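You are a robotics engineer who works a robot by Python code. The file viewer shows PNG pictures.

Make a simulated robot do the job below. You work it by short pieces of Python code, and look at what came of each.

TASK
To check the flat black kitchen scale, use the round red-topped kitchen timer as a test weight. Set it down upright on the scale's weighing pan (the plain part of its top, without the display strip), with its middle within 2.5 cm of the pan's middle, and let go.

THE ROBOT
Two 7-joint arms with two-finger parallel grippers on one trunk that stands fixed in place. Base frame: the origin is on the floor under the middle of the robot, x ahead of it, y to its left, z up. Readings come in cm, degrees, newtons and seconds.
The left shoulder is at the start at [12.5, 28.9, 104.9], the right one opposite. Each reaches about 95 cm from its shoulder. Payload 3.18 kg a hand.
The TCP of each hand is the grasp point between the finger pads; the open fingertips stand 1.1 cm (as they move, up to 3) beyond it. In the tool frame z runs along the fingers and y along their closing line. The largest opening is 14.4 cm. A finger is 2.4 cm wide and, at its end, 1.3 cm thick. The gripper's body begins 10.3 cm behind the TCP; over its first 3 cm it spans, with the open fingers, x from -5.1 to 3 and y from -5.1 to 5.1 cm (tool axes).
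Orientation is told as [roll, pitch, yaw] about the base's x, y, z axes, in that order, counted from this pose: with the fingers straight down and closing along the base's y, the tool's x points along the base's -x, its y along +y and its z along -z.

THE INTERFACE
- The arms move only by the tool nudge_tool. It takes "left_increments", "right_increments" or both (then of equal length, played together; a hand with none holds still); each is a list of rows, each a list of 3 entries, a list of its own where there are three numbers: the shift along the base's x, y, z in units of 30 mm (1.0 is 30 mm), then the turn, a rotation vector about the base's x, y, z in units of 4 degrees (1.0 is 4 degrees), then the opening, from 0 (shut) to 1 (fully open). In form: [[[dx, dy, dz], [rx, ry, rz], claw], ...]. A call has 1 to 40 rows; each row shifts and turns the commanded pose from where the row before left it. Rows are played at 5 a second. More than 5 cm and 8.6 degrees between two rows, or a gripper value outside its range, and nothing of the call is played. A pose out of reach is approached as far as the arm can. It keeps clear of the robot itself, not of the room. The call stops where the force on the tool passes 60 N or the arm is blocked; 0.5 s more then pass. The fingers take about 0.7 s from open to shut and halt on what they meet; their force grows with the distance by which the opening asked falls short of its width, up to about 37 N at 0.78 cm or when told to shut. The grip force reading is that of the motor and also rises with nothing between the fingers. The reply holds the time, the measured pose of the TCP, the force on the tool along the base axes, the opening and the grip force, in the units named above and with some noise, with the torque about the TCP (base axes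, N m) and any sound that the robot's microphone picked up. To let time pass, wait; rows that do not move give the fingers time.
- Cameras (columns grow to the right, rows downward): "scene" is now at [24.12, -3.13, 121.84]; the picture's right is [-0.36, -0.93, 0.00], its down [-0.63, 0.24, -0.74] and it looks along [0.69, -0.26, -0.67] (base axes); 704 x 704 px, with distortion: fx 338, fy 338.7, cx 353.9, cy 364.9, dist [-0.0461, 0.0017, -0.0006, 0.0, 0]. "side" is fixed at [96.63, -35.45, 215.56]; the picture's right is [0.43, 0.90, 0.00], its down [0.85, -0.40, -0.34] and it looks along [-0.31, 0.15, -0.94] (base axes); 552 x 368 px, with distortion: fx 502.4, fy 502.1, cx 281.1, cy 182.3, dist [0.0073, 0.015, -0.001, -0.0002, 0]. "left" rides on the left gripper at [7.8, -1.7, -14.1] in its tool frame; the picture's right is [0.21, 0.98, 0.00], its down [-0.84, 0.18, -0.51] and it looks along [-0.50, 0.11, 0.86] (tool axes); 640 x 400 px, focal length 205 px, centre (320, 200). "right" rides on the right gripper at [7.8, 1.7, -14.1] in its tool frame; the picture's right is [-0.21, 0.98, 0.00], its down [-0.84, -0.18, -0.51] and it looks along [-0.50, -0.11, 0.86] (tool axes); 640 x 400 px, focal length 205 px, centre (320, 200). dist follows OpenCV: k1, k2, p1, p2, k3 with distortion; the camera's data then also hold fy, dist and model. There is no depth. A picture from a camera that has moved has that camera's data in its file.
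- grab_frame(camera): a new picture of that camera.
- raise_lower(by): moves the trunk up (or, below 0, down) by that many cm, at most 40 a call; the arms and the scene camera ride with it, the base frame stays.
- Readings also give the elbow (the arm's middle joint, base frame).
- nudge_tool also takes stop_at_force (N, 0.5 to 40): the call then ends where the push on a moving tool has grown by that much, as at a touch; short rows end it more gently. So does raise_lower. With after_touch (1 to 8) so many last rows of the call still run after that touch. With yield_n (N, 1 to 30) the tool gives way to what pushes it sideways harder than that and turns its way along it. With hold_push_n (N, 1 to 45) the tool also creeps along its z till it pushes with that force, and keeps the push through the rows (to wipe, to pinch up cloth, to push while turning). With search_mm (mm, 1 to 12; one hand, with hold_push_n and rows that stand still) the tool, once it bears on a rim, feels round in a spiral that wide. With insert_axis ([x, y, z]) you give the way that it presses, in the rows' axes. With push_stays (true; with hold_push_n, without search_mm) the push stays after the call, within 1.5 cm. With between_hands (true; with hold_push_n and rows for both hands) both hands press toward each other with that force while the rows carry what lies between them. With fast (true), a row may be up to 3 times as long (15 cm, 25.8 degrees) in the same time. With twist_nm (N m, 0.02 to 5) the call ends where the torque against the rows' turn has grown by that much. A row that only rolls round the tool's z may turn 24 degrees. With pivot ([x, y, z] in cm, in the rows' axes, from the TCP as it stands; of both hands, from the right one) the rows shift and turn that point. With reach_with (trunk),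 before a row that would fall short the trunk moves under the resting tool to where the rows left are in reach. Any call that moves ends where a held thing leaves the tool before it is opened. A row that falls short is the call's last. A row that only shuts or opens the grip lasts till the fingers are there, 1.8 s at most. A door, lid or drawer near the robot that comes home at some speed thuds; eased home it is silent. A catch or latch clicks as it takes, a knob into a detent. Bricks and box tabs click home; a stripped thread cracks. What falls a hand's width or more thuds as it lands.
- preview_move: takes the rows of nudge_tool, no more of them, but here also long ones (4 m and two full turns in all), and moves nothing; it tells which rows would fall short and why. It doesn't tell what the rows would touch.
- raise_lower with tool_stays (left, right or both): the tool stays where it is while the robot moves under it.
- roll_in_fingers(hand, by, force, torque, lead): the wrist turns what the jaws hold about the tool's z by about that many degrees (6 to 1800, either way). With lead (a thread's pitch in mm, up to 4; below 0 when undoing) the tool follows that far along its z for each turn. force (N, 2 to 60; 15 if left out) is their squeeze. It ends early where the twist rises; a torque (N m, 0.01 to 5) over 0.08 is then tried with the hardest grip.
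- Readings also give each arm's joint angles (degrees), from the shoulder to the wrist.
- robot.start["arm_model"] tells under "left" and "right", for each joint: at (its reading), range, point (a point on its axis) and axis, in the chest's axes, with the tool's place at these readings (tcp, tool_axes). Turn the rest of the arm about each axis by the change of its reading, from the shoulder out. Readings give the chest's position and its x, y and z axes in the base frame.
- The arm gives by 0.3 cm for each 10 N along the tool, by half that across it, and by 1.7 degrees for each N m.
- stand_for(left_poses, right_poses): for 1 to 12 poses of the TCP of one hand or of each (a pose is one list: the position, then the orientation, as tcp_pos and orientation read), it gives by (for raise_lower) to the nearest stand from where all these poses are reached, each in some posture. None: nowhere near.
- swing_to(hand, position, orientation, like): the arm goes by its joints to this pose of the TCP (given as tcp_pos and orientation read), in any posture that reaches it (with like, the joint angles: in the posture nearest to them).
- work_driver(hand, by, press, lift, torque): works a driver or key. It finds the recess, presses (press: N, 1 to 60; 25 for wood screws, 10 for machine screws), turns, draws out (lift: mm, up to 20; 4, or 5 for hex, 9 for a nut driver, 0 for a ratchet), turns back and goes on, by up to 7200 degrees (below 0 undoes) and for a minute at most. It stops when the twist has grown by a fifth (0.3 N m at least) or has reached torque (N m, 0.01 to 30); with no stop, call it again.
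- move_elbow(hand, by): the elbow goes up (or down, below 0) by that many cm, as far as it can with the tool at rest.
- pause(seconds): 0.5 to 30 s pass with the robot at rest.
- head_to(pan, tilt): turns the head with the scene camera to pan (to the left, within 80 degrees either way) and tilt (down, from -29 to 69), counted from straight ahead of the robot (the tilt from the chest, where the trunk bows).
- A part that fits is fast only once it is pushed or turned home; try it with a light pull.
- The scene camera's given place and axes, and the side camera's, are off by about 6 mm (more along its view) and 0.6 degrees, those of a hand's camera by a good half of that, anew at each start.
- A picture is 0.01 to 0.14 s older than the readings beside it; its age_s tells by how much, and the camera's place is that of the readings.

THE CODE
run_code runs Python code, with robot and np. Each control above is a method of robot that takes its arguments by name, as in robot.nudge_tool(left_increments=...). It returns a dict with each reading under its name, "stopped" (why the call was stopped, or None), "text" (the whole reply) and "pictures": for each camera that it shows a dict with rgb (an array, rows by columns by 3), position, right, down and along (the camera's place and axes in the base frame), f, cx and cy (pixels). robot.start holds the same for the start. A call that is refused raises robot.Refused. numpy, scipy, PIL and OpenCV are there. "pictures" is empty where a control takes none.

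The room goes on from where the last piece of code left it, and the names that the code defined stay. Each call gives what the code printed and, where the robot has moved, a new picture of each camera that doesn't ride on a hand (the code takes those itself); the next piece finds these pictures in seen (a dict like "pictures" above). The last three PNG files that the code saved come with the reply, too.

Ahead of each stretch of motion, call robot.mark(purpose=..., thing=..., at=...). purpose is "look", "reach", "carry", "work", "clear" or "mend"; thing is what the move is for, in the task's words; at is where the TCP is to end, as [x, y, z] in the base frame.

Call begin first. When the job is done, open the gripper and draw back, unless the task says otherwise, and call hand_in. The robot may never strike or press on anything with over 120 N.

Request:
begin()

```text
The code runs in /workdir/runs/start0.
time: 0.0
left_tcp_pos: [41.33, 6.7, 120.3]
left_orientation: [0.0, 0.0, -0.1]
left_contact_force: [-0.3, -0.3, -0.7]
left_moment: [0.03, 0.0, 0.0]
left_width: 14.4
left_finger_force: 0.0
left_joint angles: [161.5, 18.1, -84.1, 88.8, -93.7, 139.3, -151.4]
left_elbow: [35.2, 37.06, 132.35]
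right_tcp_pos: [33.92, -24.46, 117.29]
right_orientation: [0.0, 0.1, 0.0]
right_contact_force: [-0.3, 0.1, -0.7]
right_moment: [-0.03, -0.02, 0.03]
right_width: 14.36
right_finger_force: 0.0
right_joint angles: [159.5, 47.0, -75.3, 114.2, -99.9, 154.6, -160.4]
right_elbow: [29.94, -53.36, 125.75]
trunk travel left (down, up): [-13.5, 23.4]
chest position: [10.65, 0.01, 105.57]
chest axes: [[0.9315, -0.0002, -0.3638], [0.0002, 1.0, 0.0], [0.3638, -0.0001, 0.9315]]
head pan, tilt: [-20.9, 42.3]
at 0 s; pictures: scene, side
```

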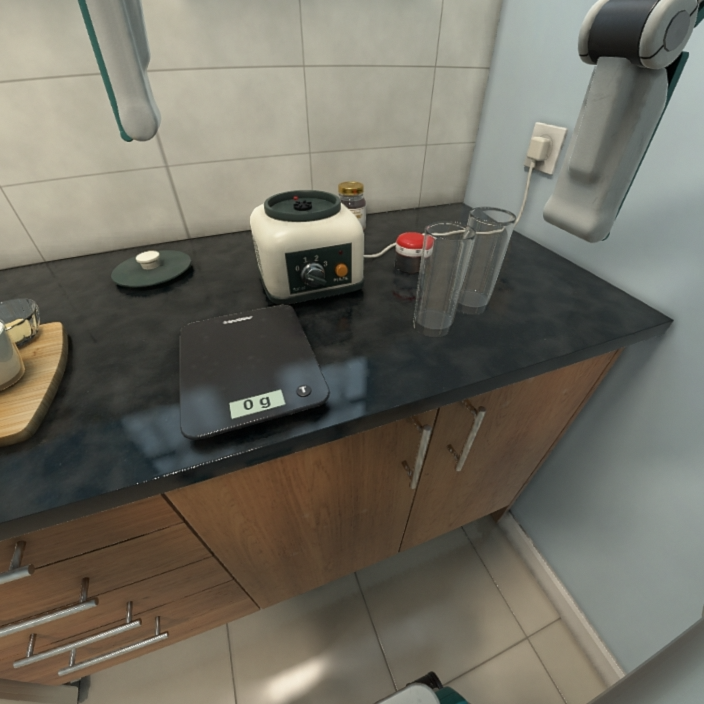

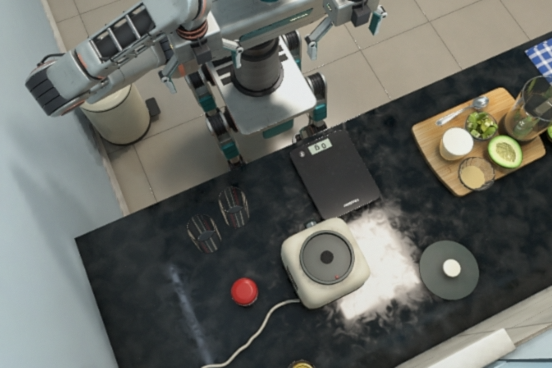

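```python
from PIL import Image
import cv2
print(robot.start.keys())
P=robot.start['pictures']
for k,v in P.items():
    print(k,{a:b for a,b in v.items() if a!='rgb'})
print(robot.start['arm_model'])
def crop(img,box,s,name):
    im=Image.fromarray(img).crop(box); im=im.resize((im.width*s,im.height*s),Image.BICUBIC); im.save(name)
crop(P['scene']['rgb'],(330,170,530,350),5,'a.png')
crop(P['scene']['rgb'],(160,280,360,460),5,'b.png')
crop(P['side']['rgb'],(170,110,410,330),4,'c.png')
```

```text
dict_keys(['stopped', 'text', 'time', 'left_tcp_pos', 'left_orientation', 'left_contact_force', 'left_moment', 'left_width', 'left_finger_force', 'left_joint angles', 'left_elbow', 'right_tcp_pos', 'right_orientation', 'right_contact_force', 'right_moment', 'right_width', 'right_finger_force', 'right_joint angles', 'right_elbow', 'trunk travel left (down, up)', 'chest position', 'chest axes', 'head pan, tilt', 'pictures', 'arm_model'])
scene {'position': array([ 24.12,  -3.13, 121.84]), 'right': array([-0.3565, -0.9343,  0.    ]), 'down': array([-0.6291,  0.2401, -0.7393]), 'along': array([ 0.6907, -0.2636, -0.6734]), 'f': 338.0, 'cx': 353.9, 'cy': 364.9, 'fy': 338.7, 'dist': array([-0.0461,  0.0017, -0.0006,  0.    ,  0.    ]), 'model': 'radial', 'age_s': 0.026}
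right {'position': array([ 26.12, -22.7 , 131.25]), 'right': array([2.086e-01, 9.780e-01, 7.000e-04]), 'down': array([ 0.8431, -0.1803,  0.5065]), 'along': array([ 0.4955, -0.105 , -0.8622]), 'f': 205.0, 'cx': 320.0, 'cy': 200.0, 'age_s': 0.033}
left {'position': array([ 33.74,   5.03, 134.5 ]), 'right': array([-2.080e-01,  9.782e-01, -1.000e-04]), 'down': array([0.8419, 0.1791, 0.509 ]), 'along': array([ 0.4979,  0.1058, -0.8607]), 'f': 205.0, 'cx': 320.0, 'cy': 200.0, 'age_s': 0.033}
side {'position': array([ 96.63, -35.45, 215.56]), 'right': array([0.4281, 0.9037, 0.    ]), 'down': array([ 0.8486, -0.402 , -0.3438]), 'along': array([-0.3107,  0.1472, -0.939 ]), 'f': 502.4, 'cx': 281.1, 'cy': 182.3, 'fy': 502.1, 'dist': array([ 0.0073,  0.015 , -0.001 , -0.0002,  0.    ]), 'model': 'radial', 'age_s': 0.037}
{'left': {'at': [161.49, 18.06, -84.08, 88.81, -93.73, 139.28, -151.37], 'range': [[-66.0, 170.0], [-23.0, 147.0], [-147.0, 147.0], [2.0, 144.0], [-164.0, 164.0], [-164.0, 164.0], [-172.0, 172.0]], 'point': [[2.0, 21.56, 0.0], [2.0, 28.86, 0.0], [5.3, 32.24, 9.85], [12.99, 37.18, 33.83], [14.0, 28.12, 40.33], [14.15, 6.66, 48.18], [16.15, 6.66, 43.06]], 'axis': [[0.0, -1.0, 0.0], [-0.9483, 0.0, 0.3175], [-0.3018, -0.31, -0.9016], [0.9534, -0.098, -0.2855], [-0.0064, 0.939, -0.3438], [0.2038, 0.76, 0.6172], [-0.3645, -0.0004, 0.9312]], 'slides': [False, False, False, False, False, False, False], 'tcp': [23.3, 6.67, 24.81], 'tool_axes': [[-0.9312, -0.0002, -0.3645], [-0.0003, 1.0, 0.0002], [0.3645, 0.0004, -0.9312]]}, 'right': {'at': [159.5, 47.04, -75.35, 114.15, -99.93, 154.65, -160.4], 'range': [[-66.0, 170.0], [-23.0, 147.0], [-147.0, 147.0], [2.0, 144.0], [-164.0, 164.0], [-164.0, 164.0], [-172.0, 172.0]], 'point': [[2.0, -21.56, 0.0], [2.0, -28.86, 0.0], [4.61,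 -36.85, 6.97], [10.72, -53.44, 25.58], [10.48, -44.99, 32.94], [8.48, -24.41, 42.64], [10.48, -24.41, 37.52]], 'axis': [[0.0, -1.0, 0.0], [0.9367, 0.0, -0.3502], [0.2387, -0.7319, 0.6383], [-0.971, -0.1724, 0.1655], [-0.0875, 0.901, 0.4248], [-0.0885, 0.8159, -0.5714], [0.3638, 0.0001, -0.9315]], 'slides': [False, False, False, False, False, False, False], 'tcp': [17.61, -24.4, 19.26], 'tool_axes': [[-0.9315, 0.0003, -0.3638], [0.0002, 1.0, 0.0002], [0.3638, 0.0001, -0.9315]]}}
at 0 s; pictures: a.png, b.png, c.png
```

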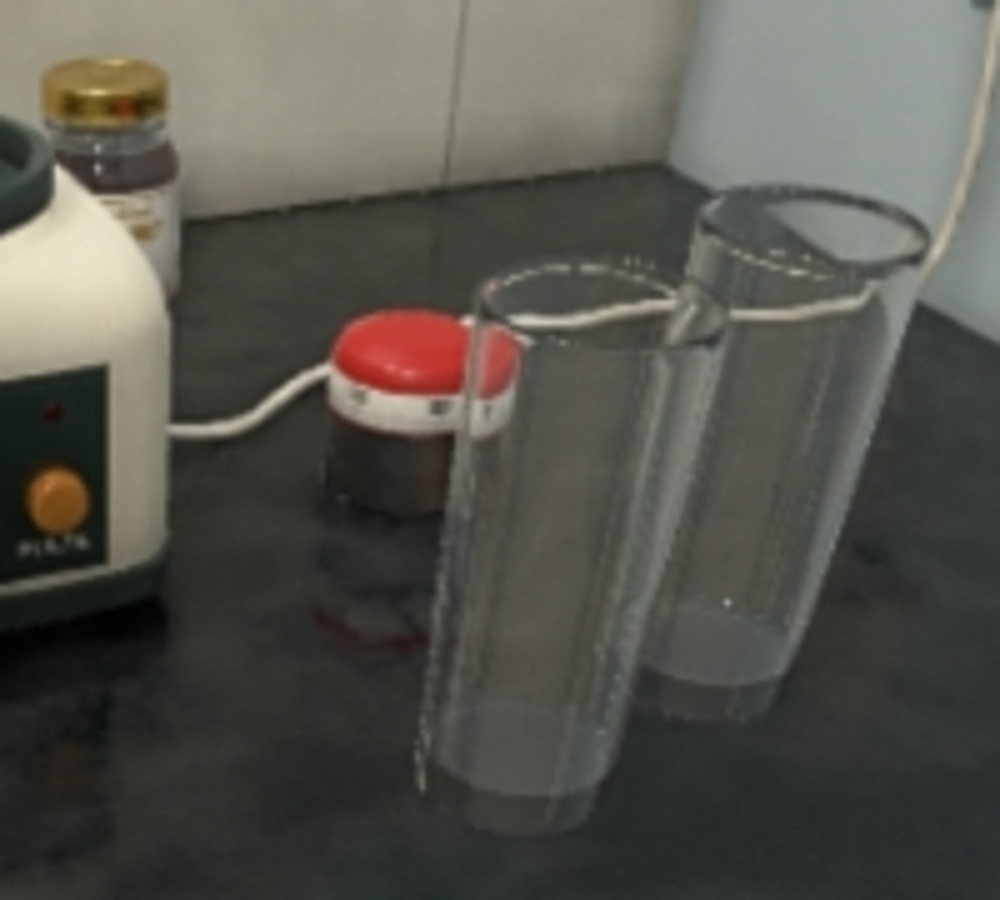

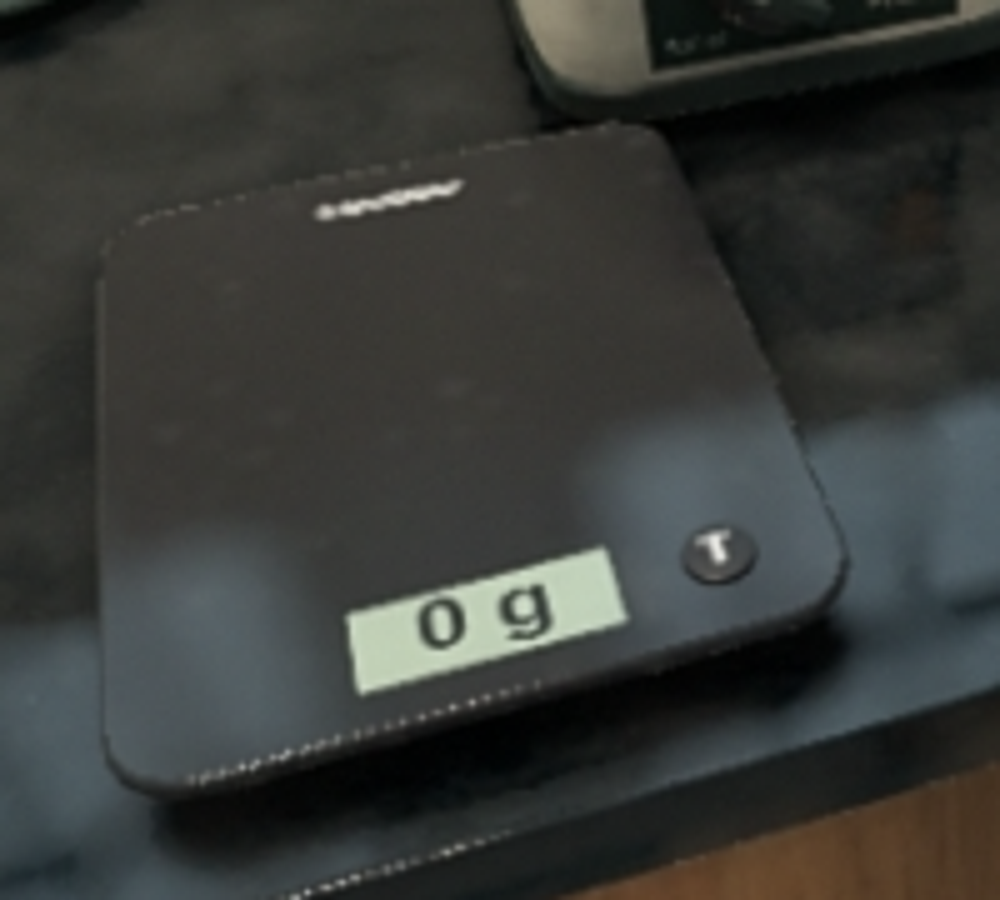

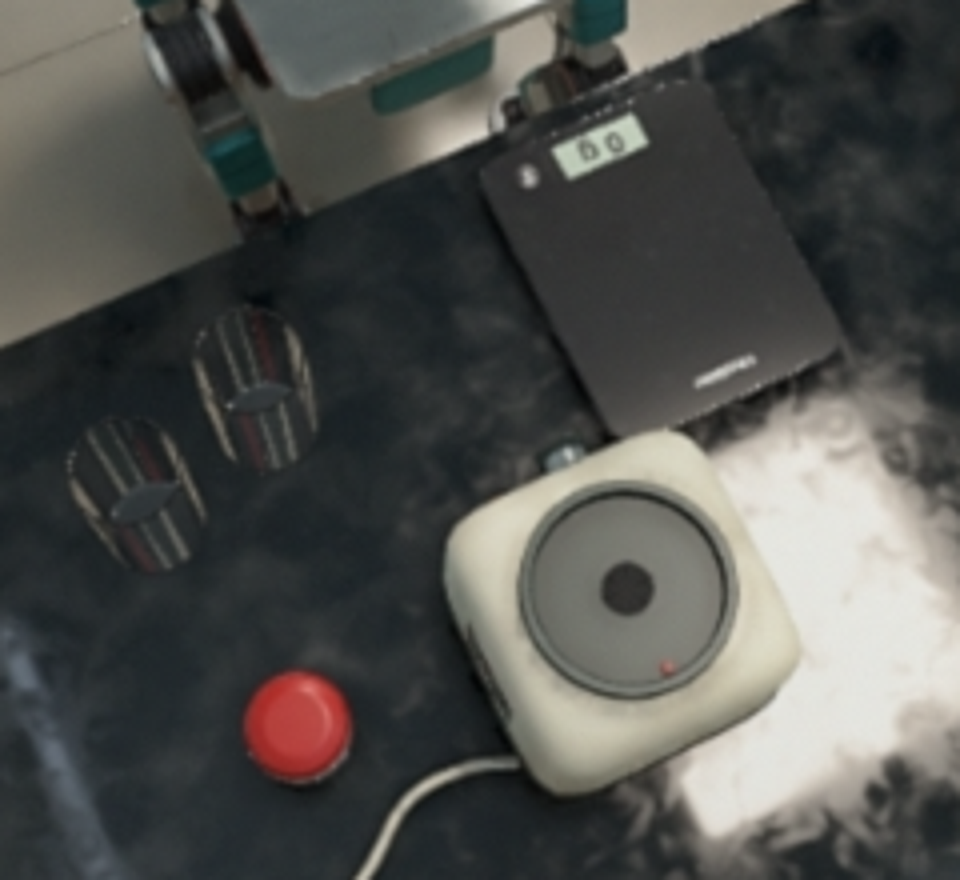

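```python
def ray(c,u,v):
    K=np.array([[c['f'],0,c['cx']],[0,c.get('fy',c['f']),c['cy']],[0,0,1.]])
    d=np.array(c.get('dist',np.zeros(5)),float)
    x,y=cv2.undistortPoints(np.array([[[u,v]]],float),K,d)[0,0]
    r=x*np.array(c['right'])+y*np.array(c['down'])+np.array(c['along'])
    return np.array(c['position'],float),r/np.linalg.norm(r)
def onz(c,u,v,z):
    o,r=ray(c,u,v); return o+r*(z-o[2])/r[2]
def proj(c,p):
    K=np.array([[c['f'],0,c['cx']],[0,c.get('fy',c['f']),c['cy']],[0,0,1.]])
    d=np.array(c.get('dist',np.zeros(5)),float)
    p=np.atleast_2d(np.array(p,float))-c['position']
    q=p@np.array([c['right'],c['down'],c['along']]).T
    return cv2.projectPoints(q,np.zeros(3),np.zeros(3),K,d)[0][:,0]
def tri(*obs):
    A=np.zeros((3,3));b=np.zeros(3);R=[]
    for c,u,v in obs:
        o,r=ray(c,u,v);M=np.eye(3)-np.outer(r,r);A+=M;b+=M@o;R.append((o,M))
    p=np.linalg.solve(A,b)
    return p.round(2),[round(float(np.linalg.norm(M@(p-o))),2) for o,M in R]
S,D=P['scene'],P['side']
def a(u,v): return (S,330+(u+.5)/5-.5,170+(v+.5)/5-.5)
def b(u,v): return (S,160+(u+.5)/5-.5,280+(v+.5)/5-.5)
def c(u,v): return (D,170+(u+.5)/4-.5,110+(v+.5)/4-.5)
print('timer top',tri(a(424,338),c(298,720)))
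print('T',tri(b(718,550),c(528,176)))
print('logo',tri(b(390,199),c(725,372)))
print('disp',tri(b(346,614),c(650,143)),tri(b(607,546),c(570,181)),tri(b(628,620),c(552,148)),tri(b(359,696),c(635,112)))
print('glass1 top',tri(a(600,305),c(262,420)))
print('glass2 top',tri(a(812,232),c(148,522)))
print('blender',tri((S,303,204),c(628,588)))
print('lid knob',tri((S,148,256),(D,452,268)))
print('corner',tri((S,674,321),(D,75,238)))
Image.fromarray(P['right']['rgb']).resize((1280,800),Image.BICUBIC).save('a.png')
Image.fromarray(P['left']['rgb']).resize((1280,800),Image.BICUBIC).save('b.png')
```

```text
timer top (array([ 77.96, -35.9 ,  97.39]), [0.18, 0.18])
T (array([51.3 , -7.59, 93.39]), [0.35, 0.35])
logo (array([68.81, -2.13, 93.21]), [0.38, 0.38])
disp (array([52.51,  0.79, 93.25]), [0.29, 0.29]) (array([52.67, -5.2 , 93.07]), [0.31, 0.31]) (array([50.09, -5.2 , 93.22]), [0.36, 0.36]) (array([50.06,  0.85, 93.23]), [0.21, 0.21])
glass1 top (array([ 62.38, -31.27, 104.71]), [0.33, 0.33])
glass2 top (array([ 64.89, -39.74, 104.9 ]), [0.72, 0.72])
blender (array([ 80.32, -16.15, 104.69]), [0.31, 0.31])
lid knob (array([94.15, 11.57, 94.8 ]), [0.3, 0.3])
corner (array([ 46.83, -69.45,  90.86]), [0.23, 0.23])
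at 0 s; pictures: a.png, b.png
```

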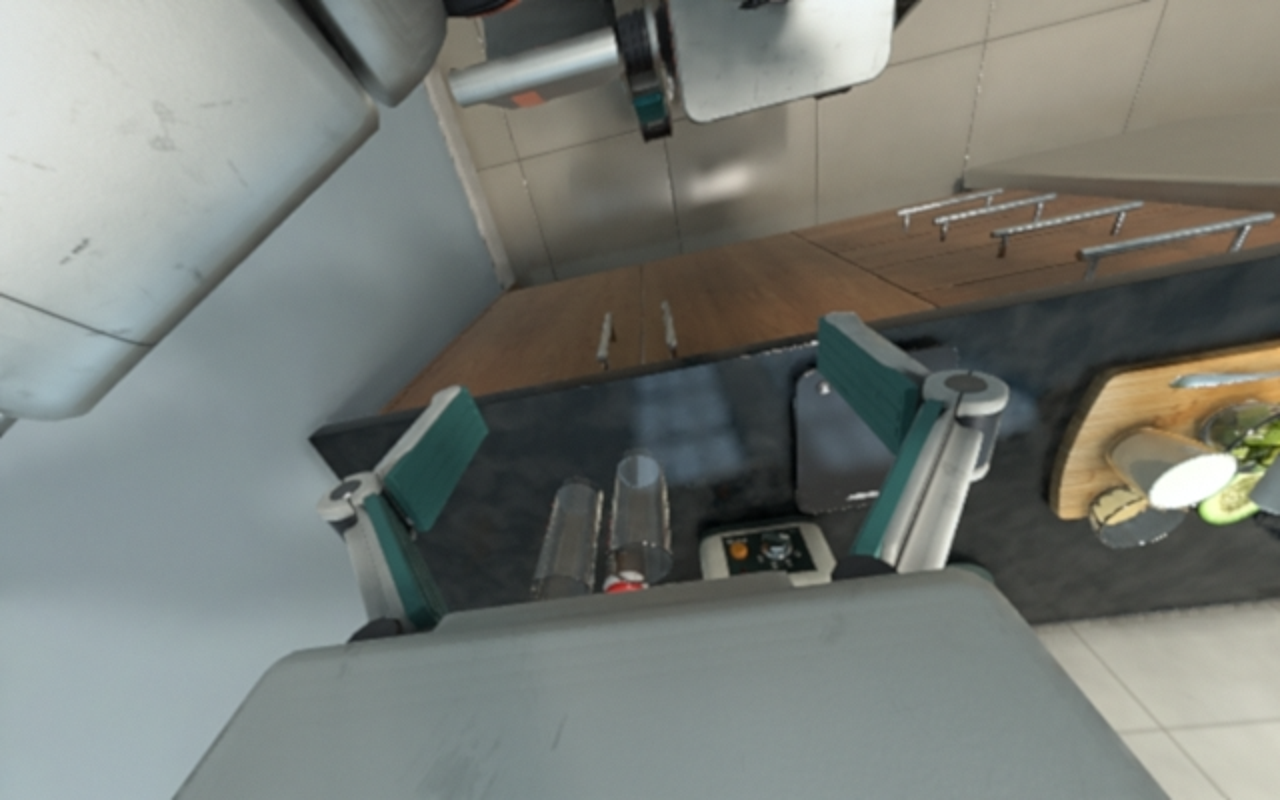

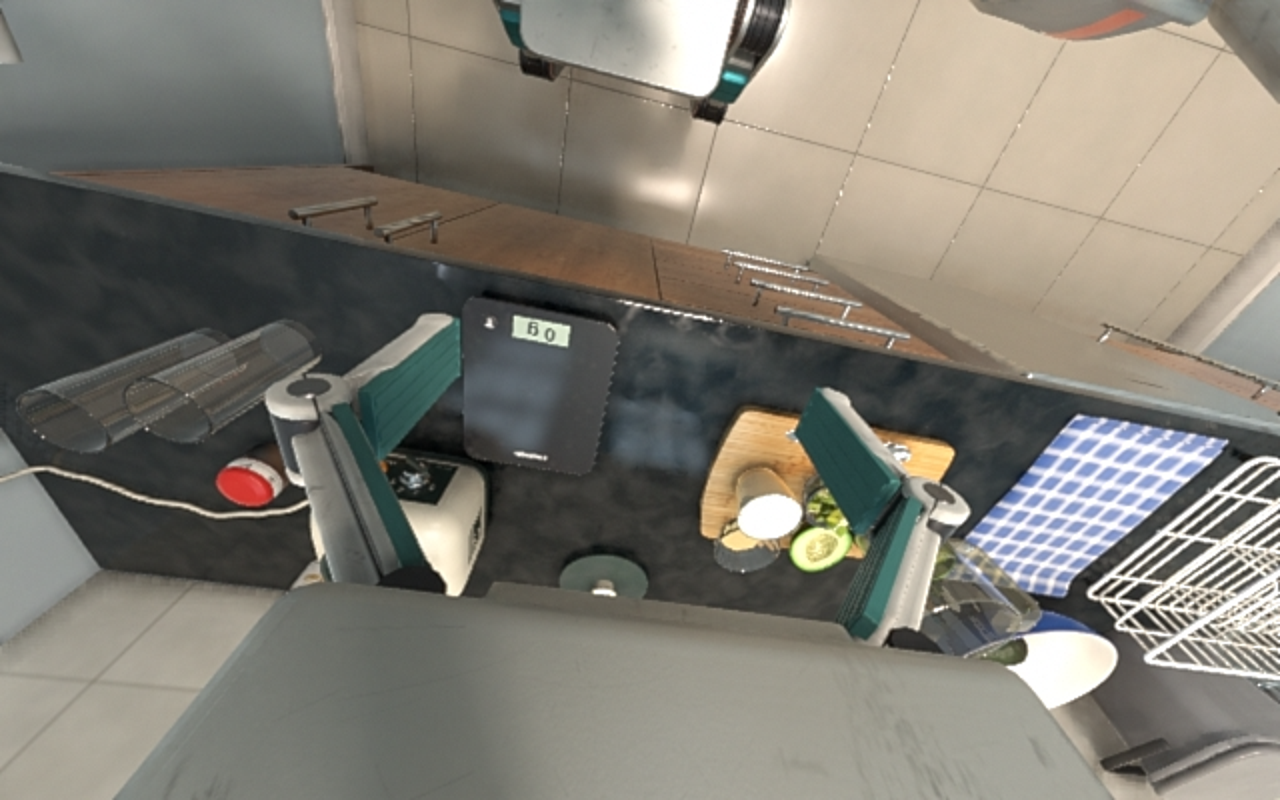

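```python
L,R=P['left'],P['right']
def l(u,v): return (L,(u+.5)/2-.5,(v+.5)/2-.5)
print('timer top',tri(a(424,338),c(298,720),l(243,487)))
print('T',tri(b(718,550),c(528,176),l(490,322)))
print('logo',tri(b(390,199),c(725,372),l(531,455)))
for z in (93.2,):
    print('scale scene',[onz(*b(u,v),z).round(1) for u,v in [(100,300),(105,720),(200,778),(540,685),(780,612),(835,520),(680,170),(560,130),(170,212)]])
    print('scale side',[onz(*c(u,v),z).round(1) for u,v in [(485,195),(605,425),(720,410),(820,362),(835,325),(715,100),(660,90),(530,143)]])
    print('scale left',[onz(*l(u,v),z).round(1) for u,v in [(464,320),(464,440),(490,462),(570,473),(595,455),(617,345),(600,320),(490,299)]])
print('timer side', [onz(*c(u,v),96.3).round(1) for u,v in [(244,725),(353,725),(298,670),(298,780)]])
print('timer scene', [onz(*a(u,v),96.3).round(1) for u,v in [(331,360),(521,360)]])
for z in (90.5,91,91.5): print('timer foot', [onz(*a(u,v),z).round(1) for u,v in [(322,478),(405,518)]])
print('blender', [onz(*c(u,v),101).round(1) for u,v in [(445,550),(530,770),(570,797),(800,660),(690,440)]])
print(robot.stand_for(right_poses=[[78,-36,94,0,0,0],[78,-36,112,0,0,0],[62,-2,96,0,0,0]]))
print(robot.stand_for(right_poses=[[78,-36,94,0,-15,0],[78,-36,112,0,-15,0],[62,-2,96,0,-15,0]]))
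crop(L['rgb'],(80,130,330,280),5,'a.png')
```

```text
timer top (array([ 77.92, -35.76,  96.99]), [0.4, 0.32, 0.49])
T (array([51.38, -7.5 , 93.34]), [0.25, 0.45, 0.21])
logo (array([68.75, -2.03, 93.05]), [0.38, 0.44, 0.23])
scale scene [array([67. ,  6.4, 93.2]), array([51.4,  6.3, 93.2]), array([49.1,  4.4, 93.2]), array([49.1, -2.7, 93.2]), array([49.3, -8.1, 93.2]), array([ 51.6, -10.1,  93.2]), array([ 67.4, -10.2,  93.2]), array([70.9, -7.2, 93.2]), array([70.7,  4.5, 93.2])]
scale side [array([ 51.2, -11.1,  93.2]), array([ 68.6, -11. ,  93.2]), array([70.9, -4. , 93.2]), array([70.8,  3.3, 93.2]), array([69. ,  5.4, 93.2]), array([51.6,  5.9, 93.2]), array([49.3,  2.9, 93.2]), array([49.1, -6.7, 93.2])]
scale left [array([ 51.9, -10. ,  93.2]), array([ 67.8, -10.1,  93.2]), array([70.6, -6.9, 93.2]), array([70.3,  3.4, 93.2]), array([66.7,  6.1, 93.2]), array([51.3,  6.2, 93.2]), array([48.9,  3.9, 93.2]), array([49.1, -7.4, 93.2])]
timer side [array([ 76.6, -39. ,  96.3]), array([ 79.3, -33.3,  96.3]), array([ 75. , -34.9,  96.3]), array([ 80.8, -37.5,  96.3])]
timer scene [array([ 79.7, -32.8,  96.3]), array([ 77.3, -39.6,  96.3])]
timer foot [array([ 81.6, -33.9,  90.5]), array([ 77.3, -35.4,  90.5])]
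timer foot [array([ 80.7, -33.4,  91. ]), array([ 76.5, -34.9,  91. ])]
timer foot [array([ 79.8, -32.9,  91.5]), array([ 75.6, -34.4,  91.5])]
blender [array([ 73.2, -24.4, 101. ]), array([ 86.5, -25.5, 101. ]), array([ 88.8, -24.1, 101. ]), array([ 87.6,  -8.9, 101. ]), array([ 73.4,  -8.5, 101. ])]
{'stopped': None, 'text': 'by: None', 'by': None, 'pictures': {}}
{'stopped': None, 'text': 'by: None', 'by': None, 'pictures': {}}
at 0 s; pictures: scene, side, a.png
```

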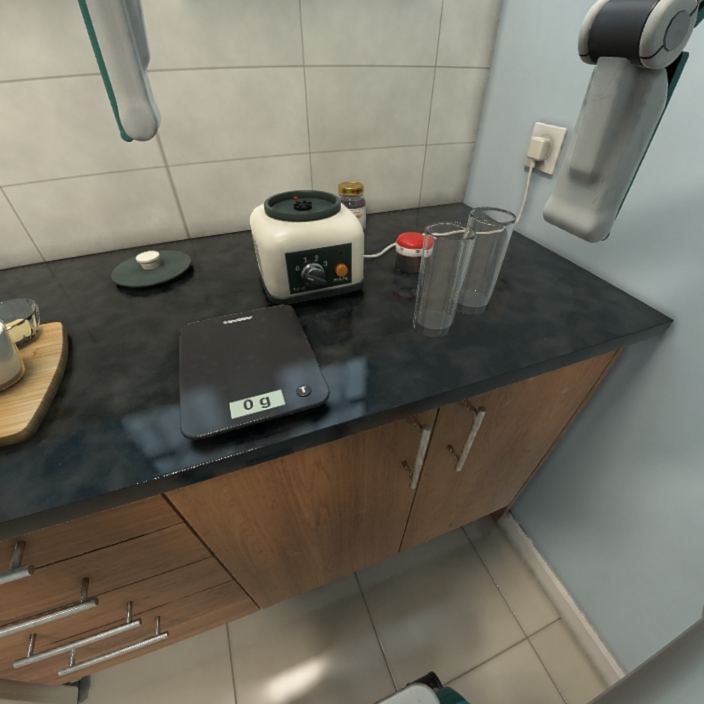

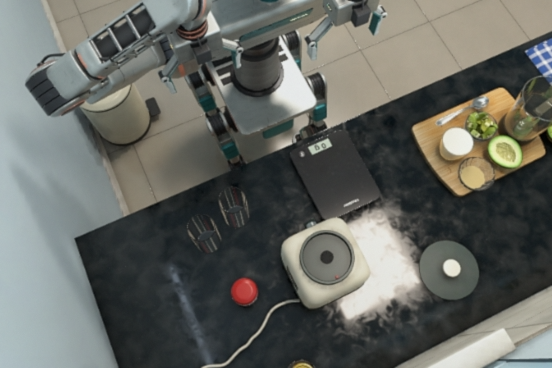

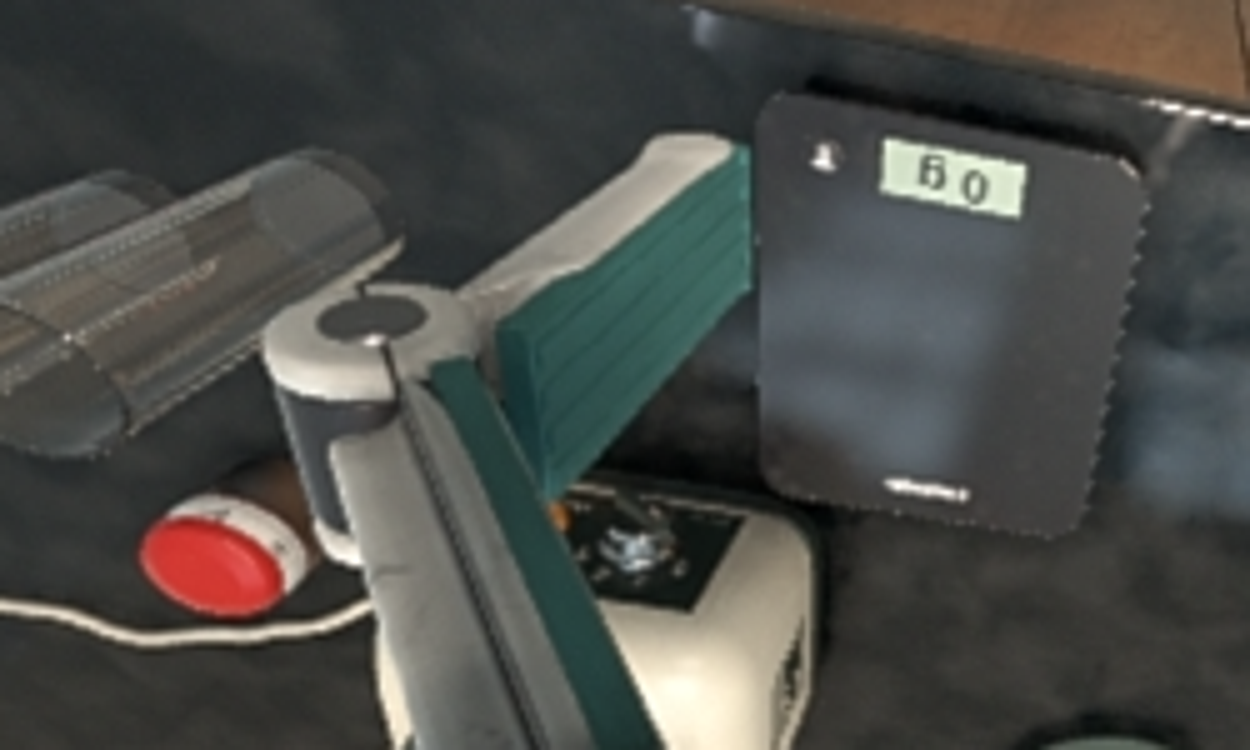

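```python
for pit in (0,-10,-15,-20,-25,-30,-40):
    out=[]
    for p in ([78,-36,93],[78,-36,100],[76,-36,106],[74,-36,110],[62,-2,95],[62,-2,110]):
        out.append(robot.stand_for(right_poses=[p+[0,pit,0]])['by'])
    print(pit,out)
```

```text
0 [-10.0, None, None, None, 0.0, 0.0]
-10 [-10.0, -10.0, 0.0, 0.0, 0.0, 0.0]
-15 [-10.0, -10.0, 0.0, 0.0, 0.0, 0.0]
-20 [-10.0, -10.0, 0.0, 0.0, 0.0, 0.0]
-25 [0.0, -10.0, 0.0, 0.0, 0.0, 0.0]
-30 [0.0, 0.0, 0.0, 0.0, 0.0, 0.0]
-40 [0.0, 0.0, 0.0, 0.0, 0.0, 10.0]
at 0 s; pictures: scene, side
```

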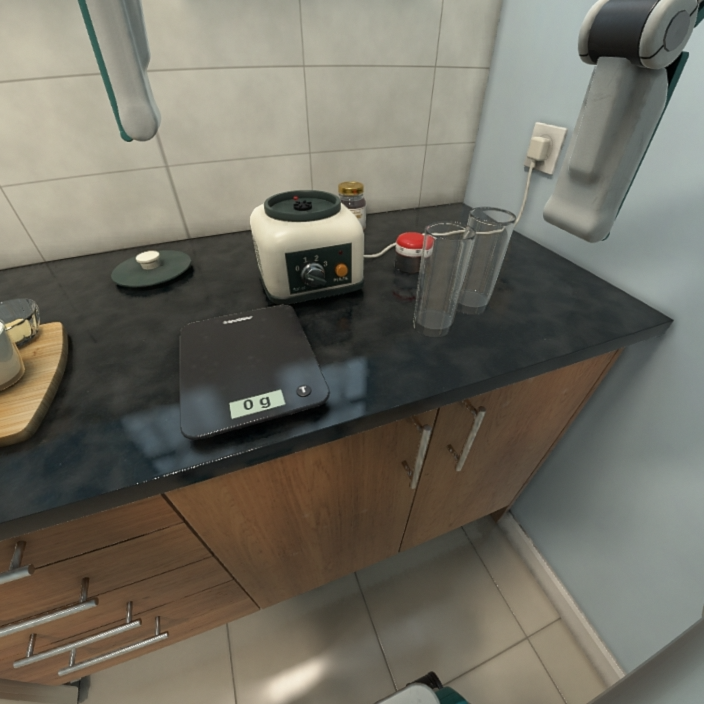

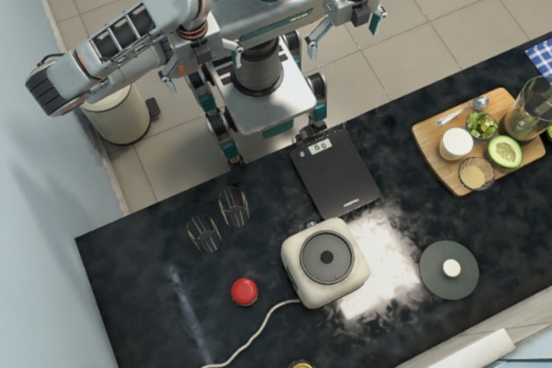

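```python
from scipy.spatial.transform import Rotation as Ro, Slerp
def RPY(o): return Ro.from_euler('xyz',o,degrees=True)
def rows_lin(p0,o0,p1,o1,g0,g1,n):
    dp=(np.array(p1,float)-p0)/n/3; dr=(RPY(o1)*RPY(o0).inv()).as_rotvec(degrees=True)/n/4
    return [[dp.tolist(),dr.tolist(),float(g0+(g1-g0)*(i+1)/n)] for i in range(n)]
p0=np.array(robot.start['right_tcp_pos']);o0=robot.start['right_orientation']
for o in ([0,0,0],[0,-10,0],[0,-20,0],[0,0,45],[0,-15,45],[0,-15,-45],[0,0,90]):
    rows=rows_lin(p0,o0,[74,-36,110],o,1,.7,12)+rows_lin([74,-36,110],o,[78,-36,101],o,.7,.7,4)+rows_lin([78,-36,101],o,[78,-36,93],o,.7,.7,4)
    r=robot.preview_move(right_increments=rows)
    print(o,r['text'],'\n')
print(r)
```

```text
[0, 0, 0] right hand would fall short: row 4, 5, 6, 7, 8, 9, 10, 11, 12 (row 4: joint 1, 7 at its end (1 is at the shoulder); short by 3.1 cm and 0.0 degrees; another posture of the arm reaches the last pose; with reach_with the robot looks for a place from which the rows are in reach) 

[0, -10, 0] right hand would fall short: row 5, 6, 7, 8, 9, 10, 11, 12 (row 5: joint 1, 7 at its end (1 is at the shoulder); short by 3.6 cm and 1.0 degrees; another posture of the arm reaches the last pose; with reach_with the robot looks for a place from which the rows are in reach) 

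[0, -20, 0] right hand would fall short: row 7, 8, 10, 11, 12 (row 7: joint 1, 7 at its end (1 is at the shoulder); short by 3.6 cm and 1.0 degrees; another posture of the arm reaches the last pose; with reach_with the robot looks for a place from which the rows are in reach) 

[0, 0, 45] right hand would fall short: row 2, 3, 4, 5, 6, 7, 8, 9, 10, 11, 12 (row 2: joint 1, 7 at its end (1 is at the shoulder); short by 1.3 cm and 1.0 degrees; another posture of the arm reaches the last pose; with reach_with the robot looks for a place from which the rows are in reach) 

[0, -15, 45] right hand would fall short: row 2, 3, 4, 5, 6, 7, 8, 9, 10, 11, 12 (row 2: joint 1, 7 at its end (1 is at the shoulder); short by 0.5 cm and 1.0 degrees; another posture of the arm reaches the last pose; with reach_with the robot looks for a place from which the rows are in reach) 

[0, -15, -45] every row is in reach 

[0, 0, 90] right hand would fall short: row 2, 3, 4, 5, 6, 7, 8, 9, 10, 11, 12 (row 2: joint 1, 7 at its end (1 is at the shoulder); short by 3.1 cm and 7.0 degrees; another posture of the arm reaches the last pose; with reach_with the robot looks for a place from which the rows are in reach) 

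{'stopped': None, 'text': 'right hand would fall short: row 2, 3, 4, 5, 6, 7, 8, 9, 10, 11, 12 (row 2: joint 1, 7 at its end (1 is at the shoulder); short by 3.1 cm and 7.0 degrees; another posture of the arm reaches the last pose; with reach_with the robot looks for a place from which the rows are in reach)', 'right hand would fall short': 'row 2, 3, 4, 5, 6, 7, 8, 9, 10, 11, 12 (row 2: joint 1, 7 at its end (1 is at the shoulder); short by 3.1 cm and 7.0 degrees; another posture of the arm reaches the last pose; with reach_with the robot looks for a place from which the rows are in reach)', 'pictures': {}}
at 0 s; pictures: scene, side
```

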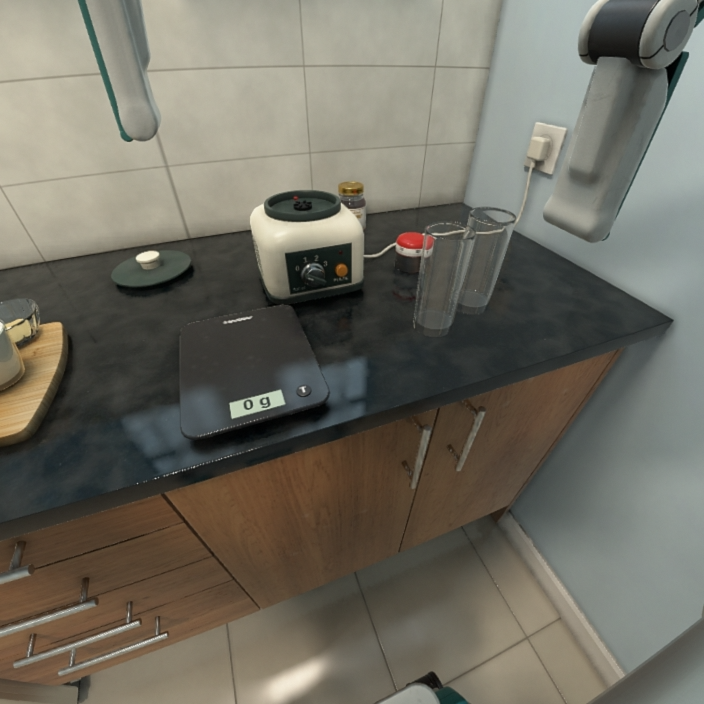

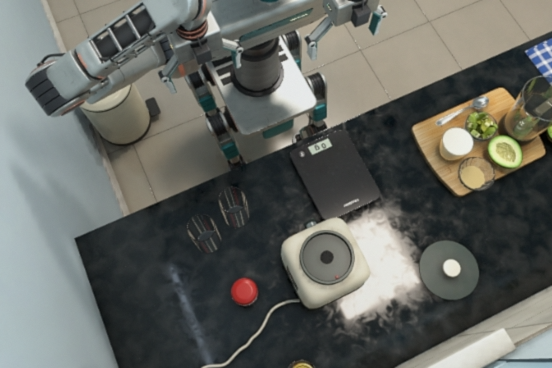

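```python
crop(D['rgb'],(10,0,400,130),4,'a.png')
for o in ([0,0,-45],[0,-5,-45],[0,-8,-45],[0,-10,-45],[0,-10,-35],[0,-10,-55],[0,0,-60]):
    W=[(p0,o0),([73,-34,111],o),([77,-35,101],o),([78,-36,93],o),([77,-35,101],o),([73,-31,111],o),([63,-10,110],o),([62,-2,102],o),([62,-2,95],o)]
    N=[12,3,3,3,3,6,3,3]
    rows=[]
    for i,n in enumerate(N): rows+=rows_lin(np.array(W[i][0],float),W[i][1],W[i+1][0],W[i+1][1],.7,.7,n)
    r=robot.preview_move(right_increments=rows)
    print(o,r['text'],'\n')
```

```text
[0, 0, -45] every row is in reach 

[0, -5, -45] every row is in reach 

[0, -8, -45] every row is in reach 

[0, -10, -45] every row is in reach 

[0, -10, -35] every row is in reach 

[0, -10, -55] every row is in reach 

[0, 0, -60] every row is in reach
at 0 s; pictures: scene, side, a.png
```

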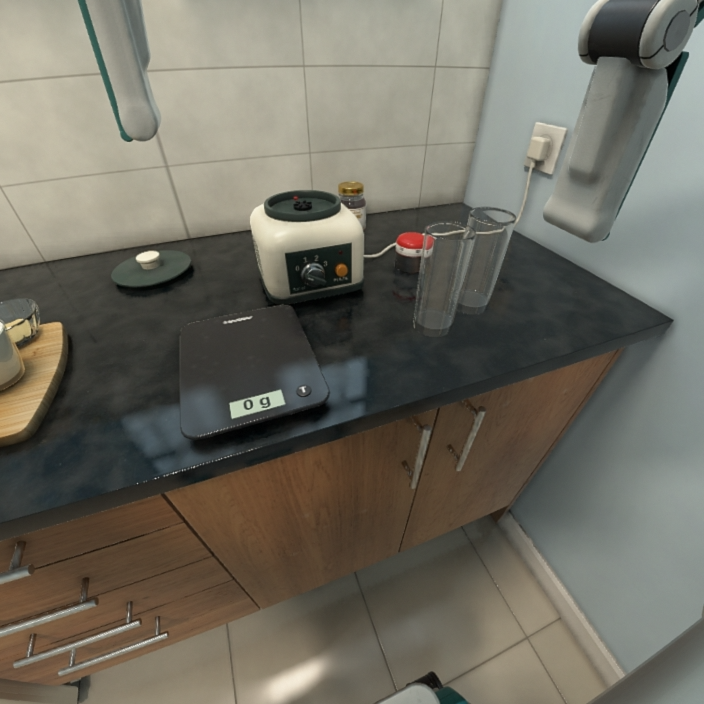

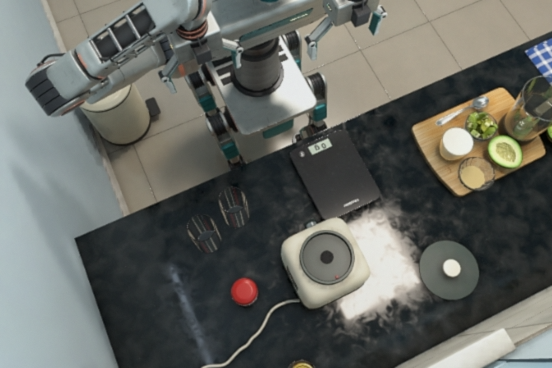

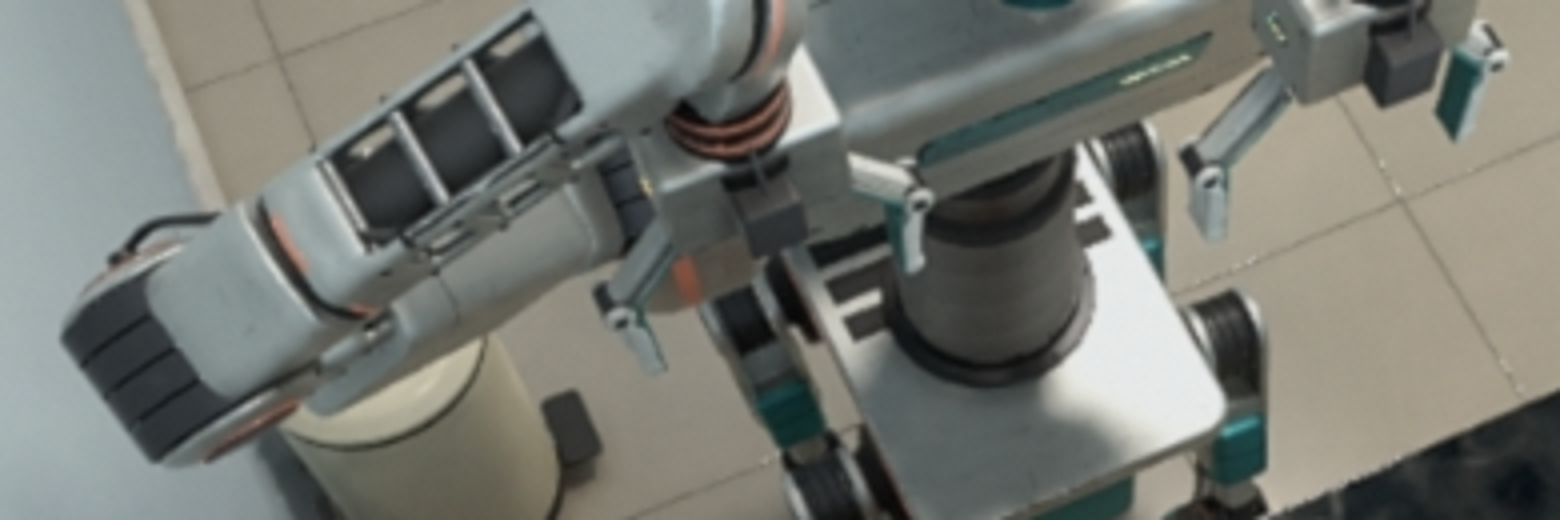

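```python
def circ(x,y,z,r,n=48):
    t=np.linspace(0,2*np.pi,n); return np.c_[x+r*np.cos(t),y+r*np.sin(t),np.full(n,z)]
def overlay(cam,box,s,curves,name,gain=1):
    im=Image.fromarray(cam['rgb']).crop(box); im=np.array(im.resize((im.width*s,im.height*s),Image.BICUBIC))
    im=(255*(im/255.)**(1/gain)).astype(np.uint8).copy()
    for cu in curves:
        q=(proj(cam,cu)+.5-np.array(box[:2]))*s-.5
        for u,v in q: cv2.circle(im,(int(round(u)),int(round(v))),1,(0,255,0),-1)
    Image.fromarray(im).save(name)
print('g1',tri(a(600,305),c(262,420),l(167,409)),'g2',tri(a(812,232),c(148,522),l(62,420)))
print('cable',[onz(*c(u,v),91.5).round(1) for u,v in [(515,763),(460,767),(420,790),(395,820),(365,878)]])
print('cable scene',[onz(*a(u,v),91.5).round(1) for u,v in [(175,430),(235,428),(280,395),(325,370)]])
cur=[circ(77.9,-35.8,96,3.2),circ(77.9,-35.8,90.9,3.2),circ(62.4,-31.2,104.7,3.3),circ(64.9,-39.6,104.7,3.3),circ(62.4,-31.2,90.9,2.8),circ(64.9,-39.6,90.9,2.8)]
overlay(S,(330,170,530,350),5,cur,'a.png',1.4)
overlay(D,(170,170,320,330),6,cur,'b.png',1.4)
overlay(L,(0,140,200,280),6,cur,'c.png',1.4)
```

```text
g1 (array([ 61.76, -31.33, 104.3 ]), [0.59, 0.75, 0.98]) g2 (array([ 64.36, -39.9 , 104.68]), [0.5, 1.15, 0.94])
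cable [array([ 84.9, -25.3,  91.5]), array([ 83.7, -28.4,  91.5]), array([ 83.9, -31.1,  91.5]), array([ 84.8, -33.2,  91.5]), array([ 87.1, -36.3,  91.5])]
cable scene [array([ 85.9, -29.1,  91.5]), array([ 85.2, -31.5,  91.5]), array([ 87.5, -34.7,  91.5]), array([ 89.3, -37.7,  91.5])]
at 0 s; pictures: a.png, b.png, c.png
```

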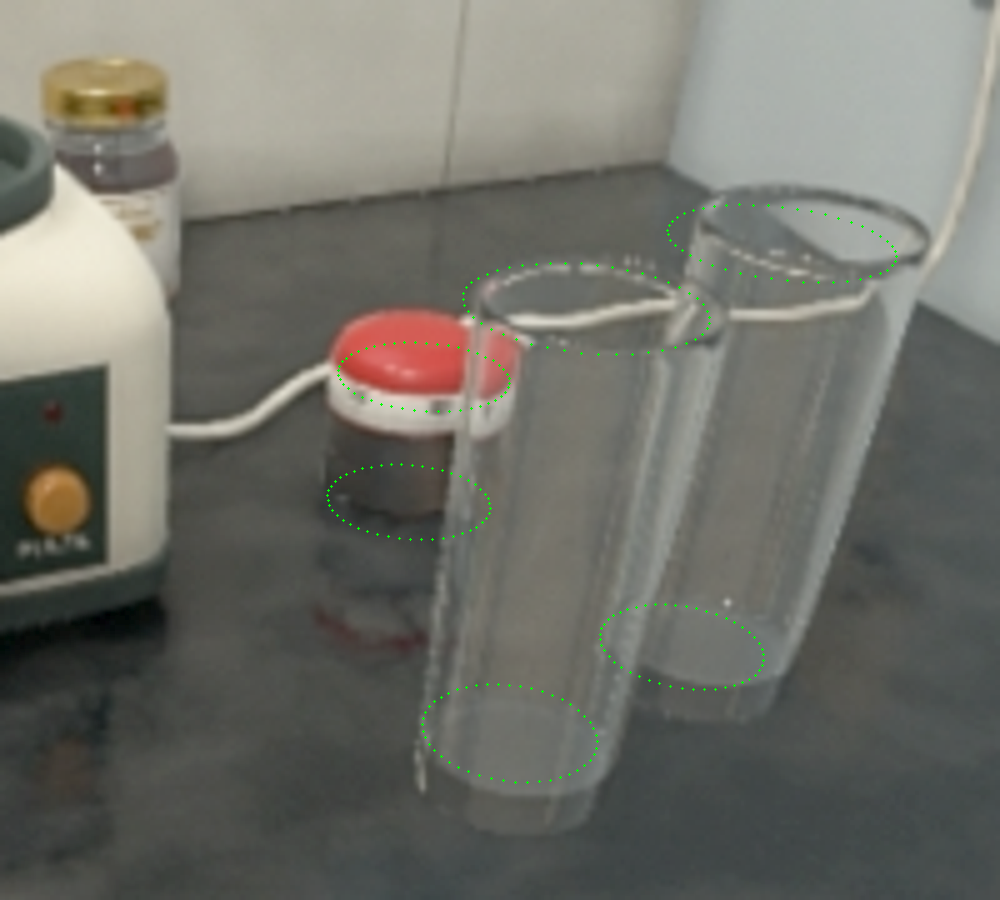

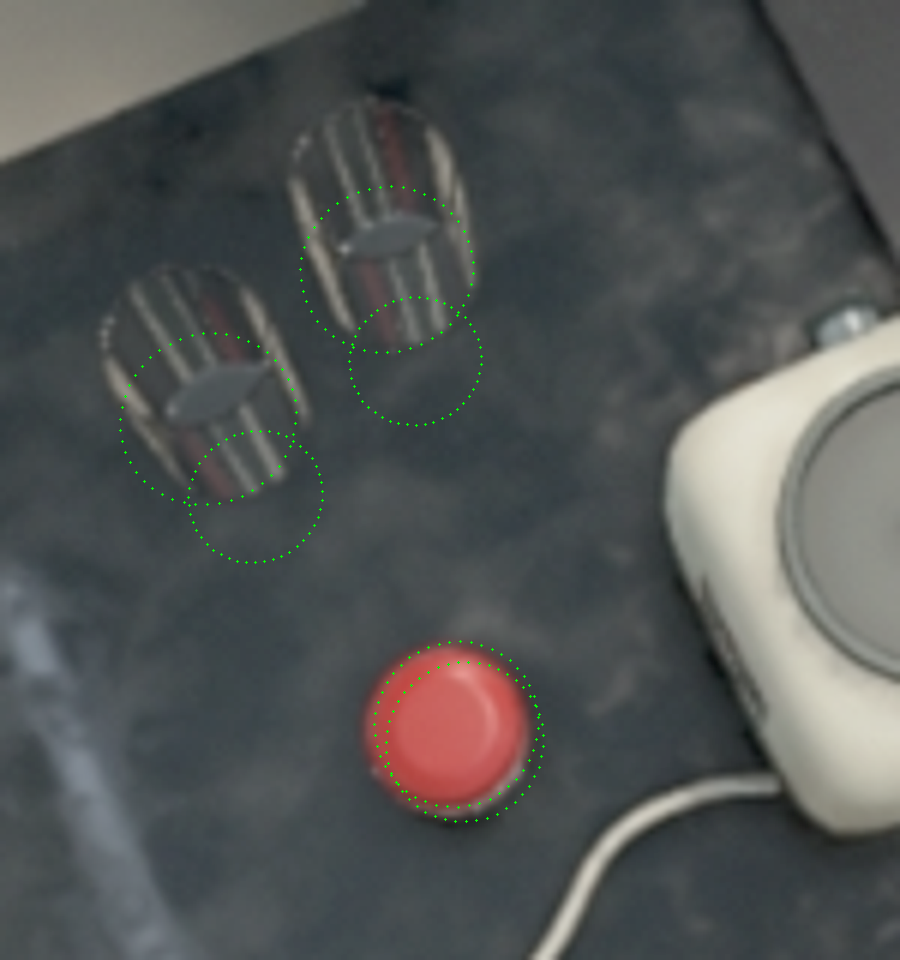

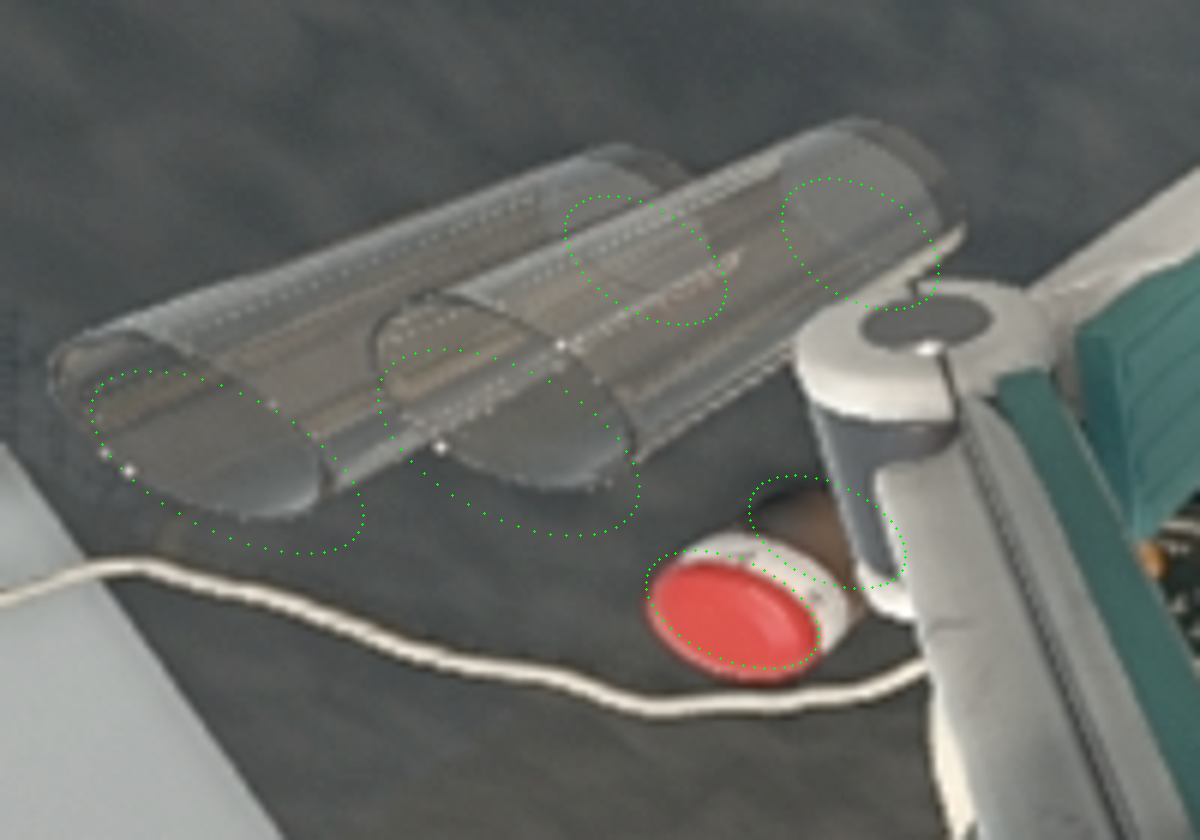

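```python
def c6(u,v): return (D,170+(u+.5)/6-.5,170+(v+.5)/6-.5)
print('g1',tri(a(600,305),c6(376,177),l(167,409)),'g2',tri(a(812,232),c6(187,343),l(62,420)))
from scipy.interpolate import PchipInterpolator, CubicSpline
def bez(ctrl,m=400):
    ctrl=np.array(ctrl,float); t=np.linspace(0,1,m)[:,None]
    from math import comb
    n=len(ctrl)-1
    return sum(comb(n,i)*t**i*(1-t)**(n-i)*ctrl[i] for i in range(n+1))
def path_rows(ctrl,oa,ob,ga,gb,n,rot_end=1.0,rot_start=0.):
    pts=bez(ctrl); s=np.r_[0,np.cumsum(np.linalg.norm(np.diff(pts,axis=0),axis=1))]
    t=np.linspace(0,1,n+1); e=.25*t+.75*(3*t**2-2*t**3)
    Pp=np.array([np.interp(e*s[-1],s,pts[:,k]) for k in range(3)]).T
    tr=np.clip((t-rot_start)/(rot_end-rot_start),0,1); er=.25*tr+.75*(3*tr**2-2*tr**3)
    rv=(RPY(ob)*RPY(oa).inv()).as_rotvec(degrees=True)
    rows=[[((Pp[i+1]-Pp[i])/3).tolist(),(rv*(er[i+1]-er[i])/4).tolist(),float(ga+(gb-ga)*er[i+1])] for i in range(n)]
    return rows,Pp
O=[0,-8,-45]
pre=[77.2,-35.2,104.0]
rows,Pp=path_rows([p0,[58,-30,117.3],[76,-34.5,117],pre],o0,O,1,.68,17,rot_end=.8)
print(Pp.round(1)); print(np.linalg.norm(np.diff(Pp,axis=0),axis=1).max())
print(robot.preview_move(right_increments=rows+rows_lin(np.array(pre),O,[78,-35.9,94.8],O,.68,.68,4))['text'])
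```

```text
g1 (array([ 59.43, -29.81, 105.78]), [0.3, 0.4, 0.24]) g2 (array([ 62.46, -38.86, 105.72]), [0.3, 0.41, 0.19])
[[ 33.9 -24.5 117.3]
 [ 35.  -24.7 117.3]
 [ 36.8 -25.1 117.3]
 [ 39.1 -25.7 117.3]
 [ 42.  -26.3 117.3]
 [ 45.2 -27.1 117.2]
 [ 48.8 -27.9 117.1]
 [ 52.5 -28.8 117. ]
 [ 56.4 -29.8 116.7]
 [ 60.4 -30.7 116.2]
 [ 64.2 -31.7 115.5]
 [ 67.8 -32.6 114.5]
 [ 71.1 -33.4 113.1]
 [ 73.7 -34.1 111.2]
 [ 75.6 -34.6 109. ]
 [ 76.6 -35.  106.8]
 [ 77.1 -35.1 105.1]
 [ 77.2 -35.2 104. ]]
4.068681846171714
every row is in reach
at 0 s; pictures: scene, side
```

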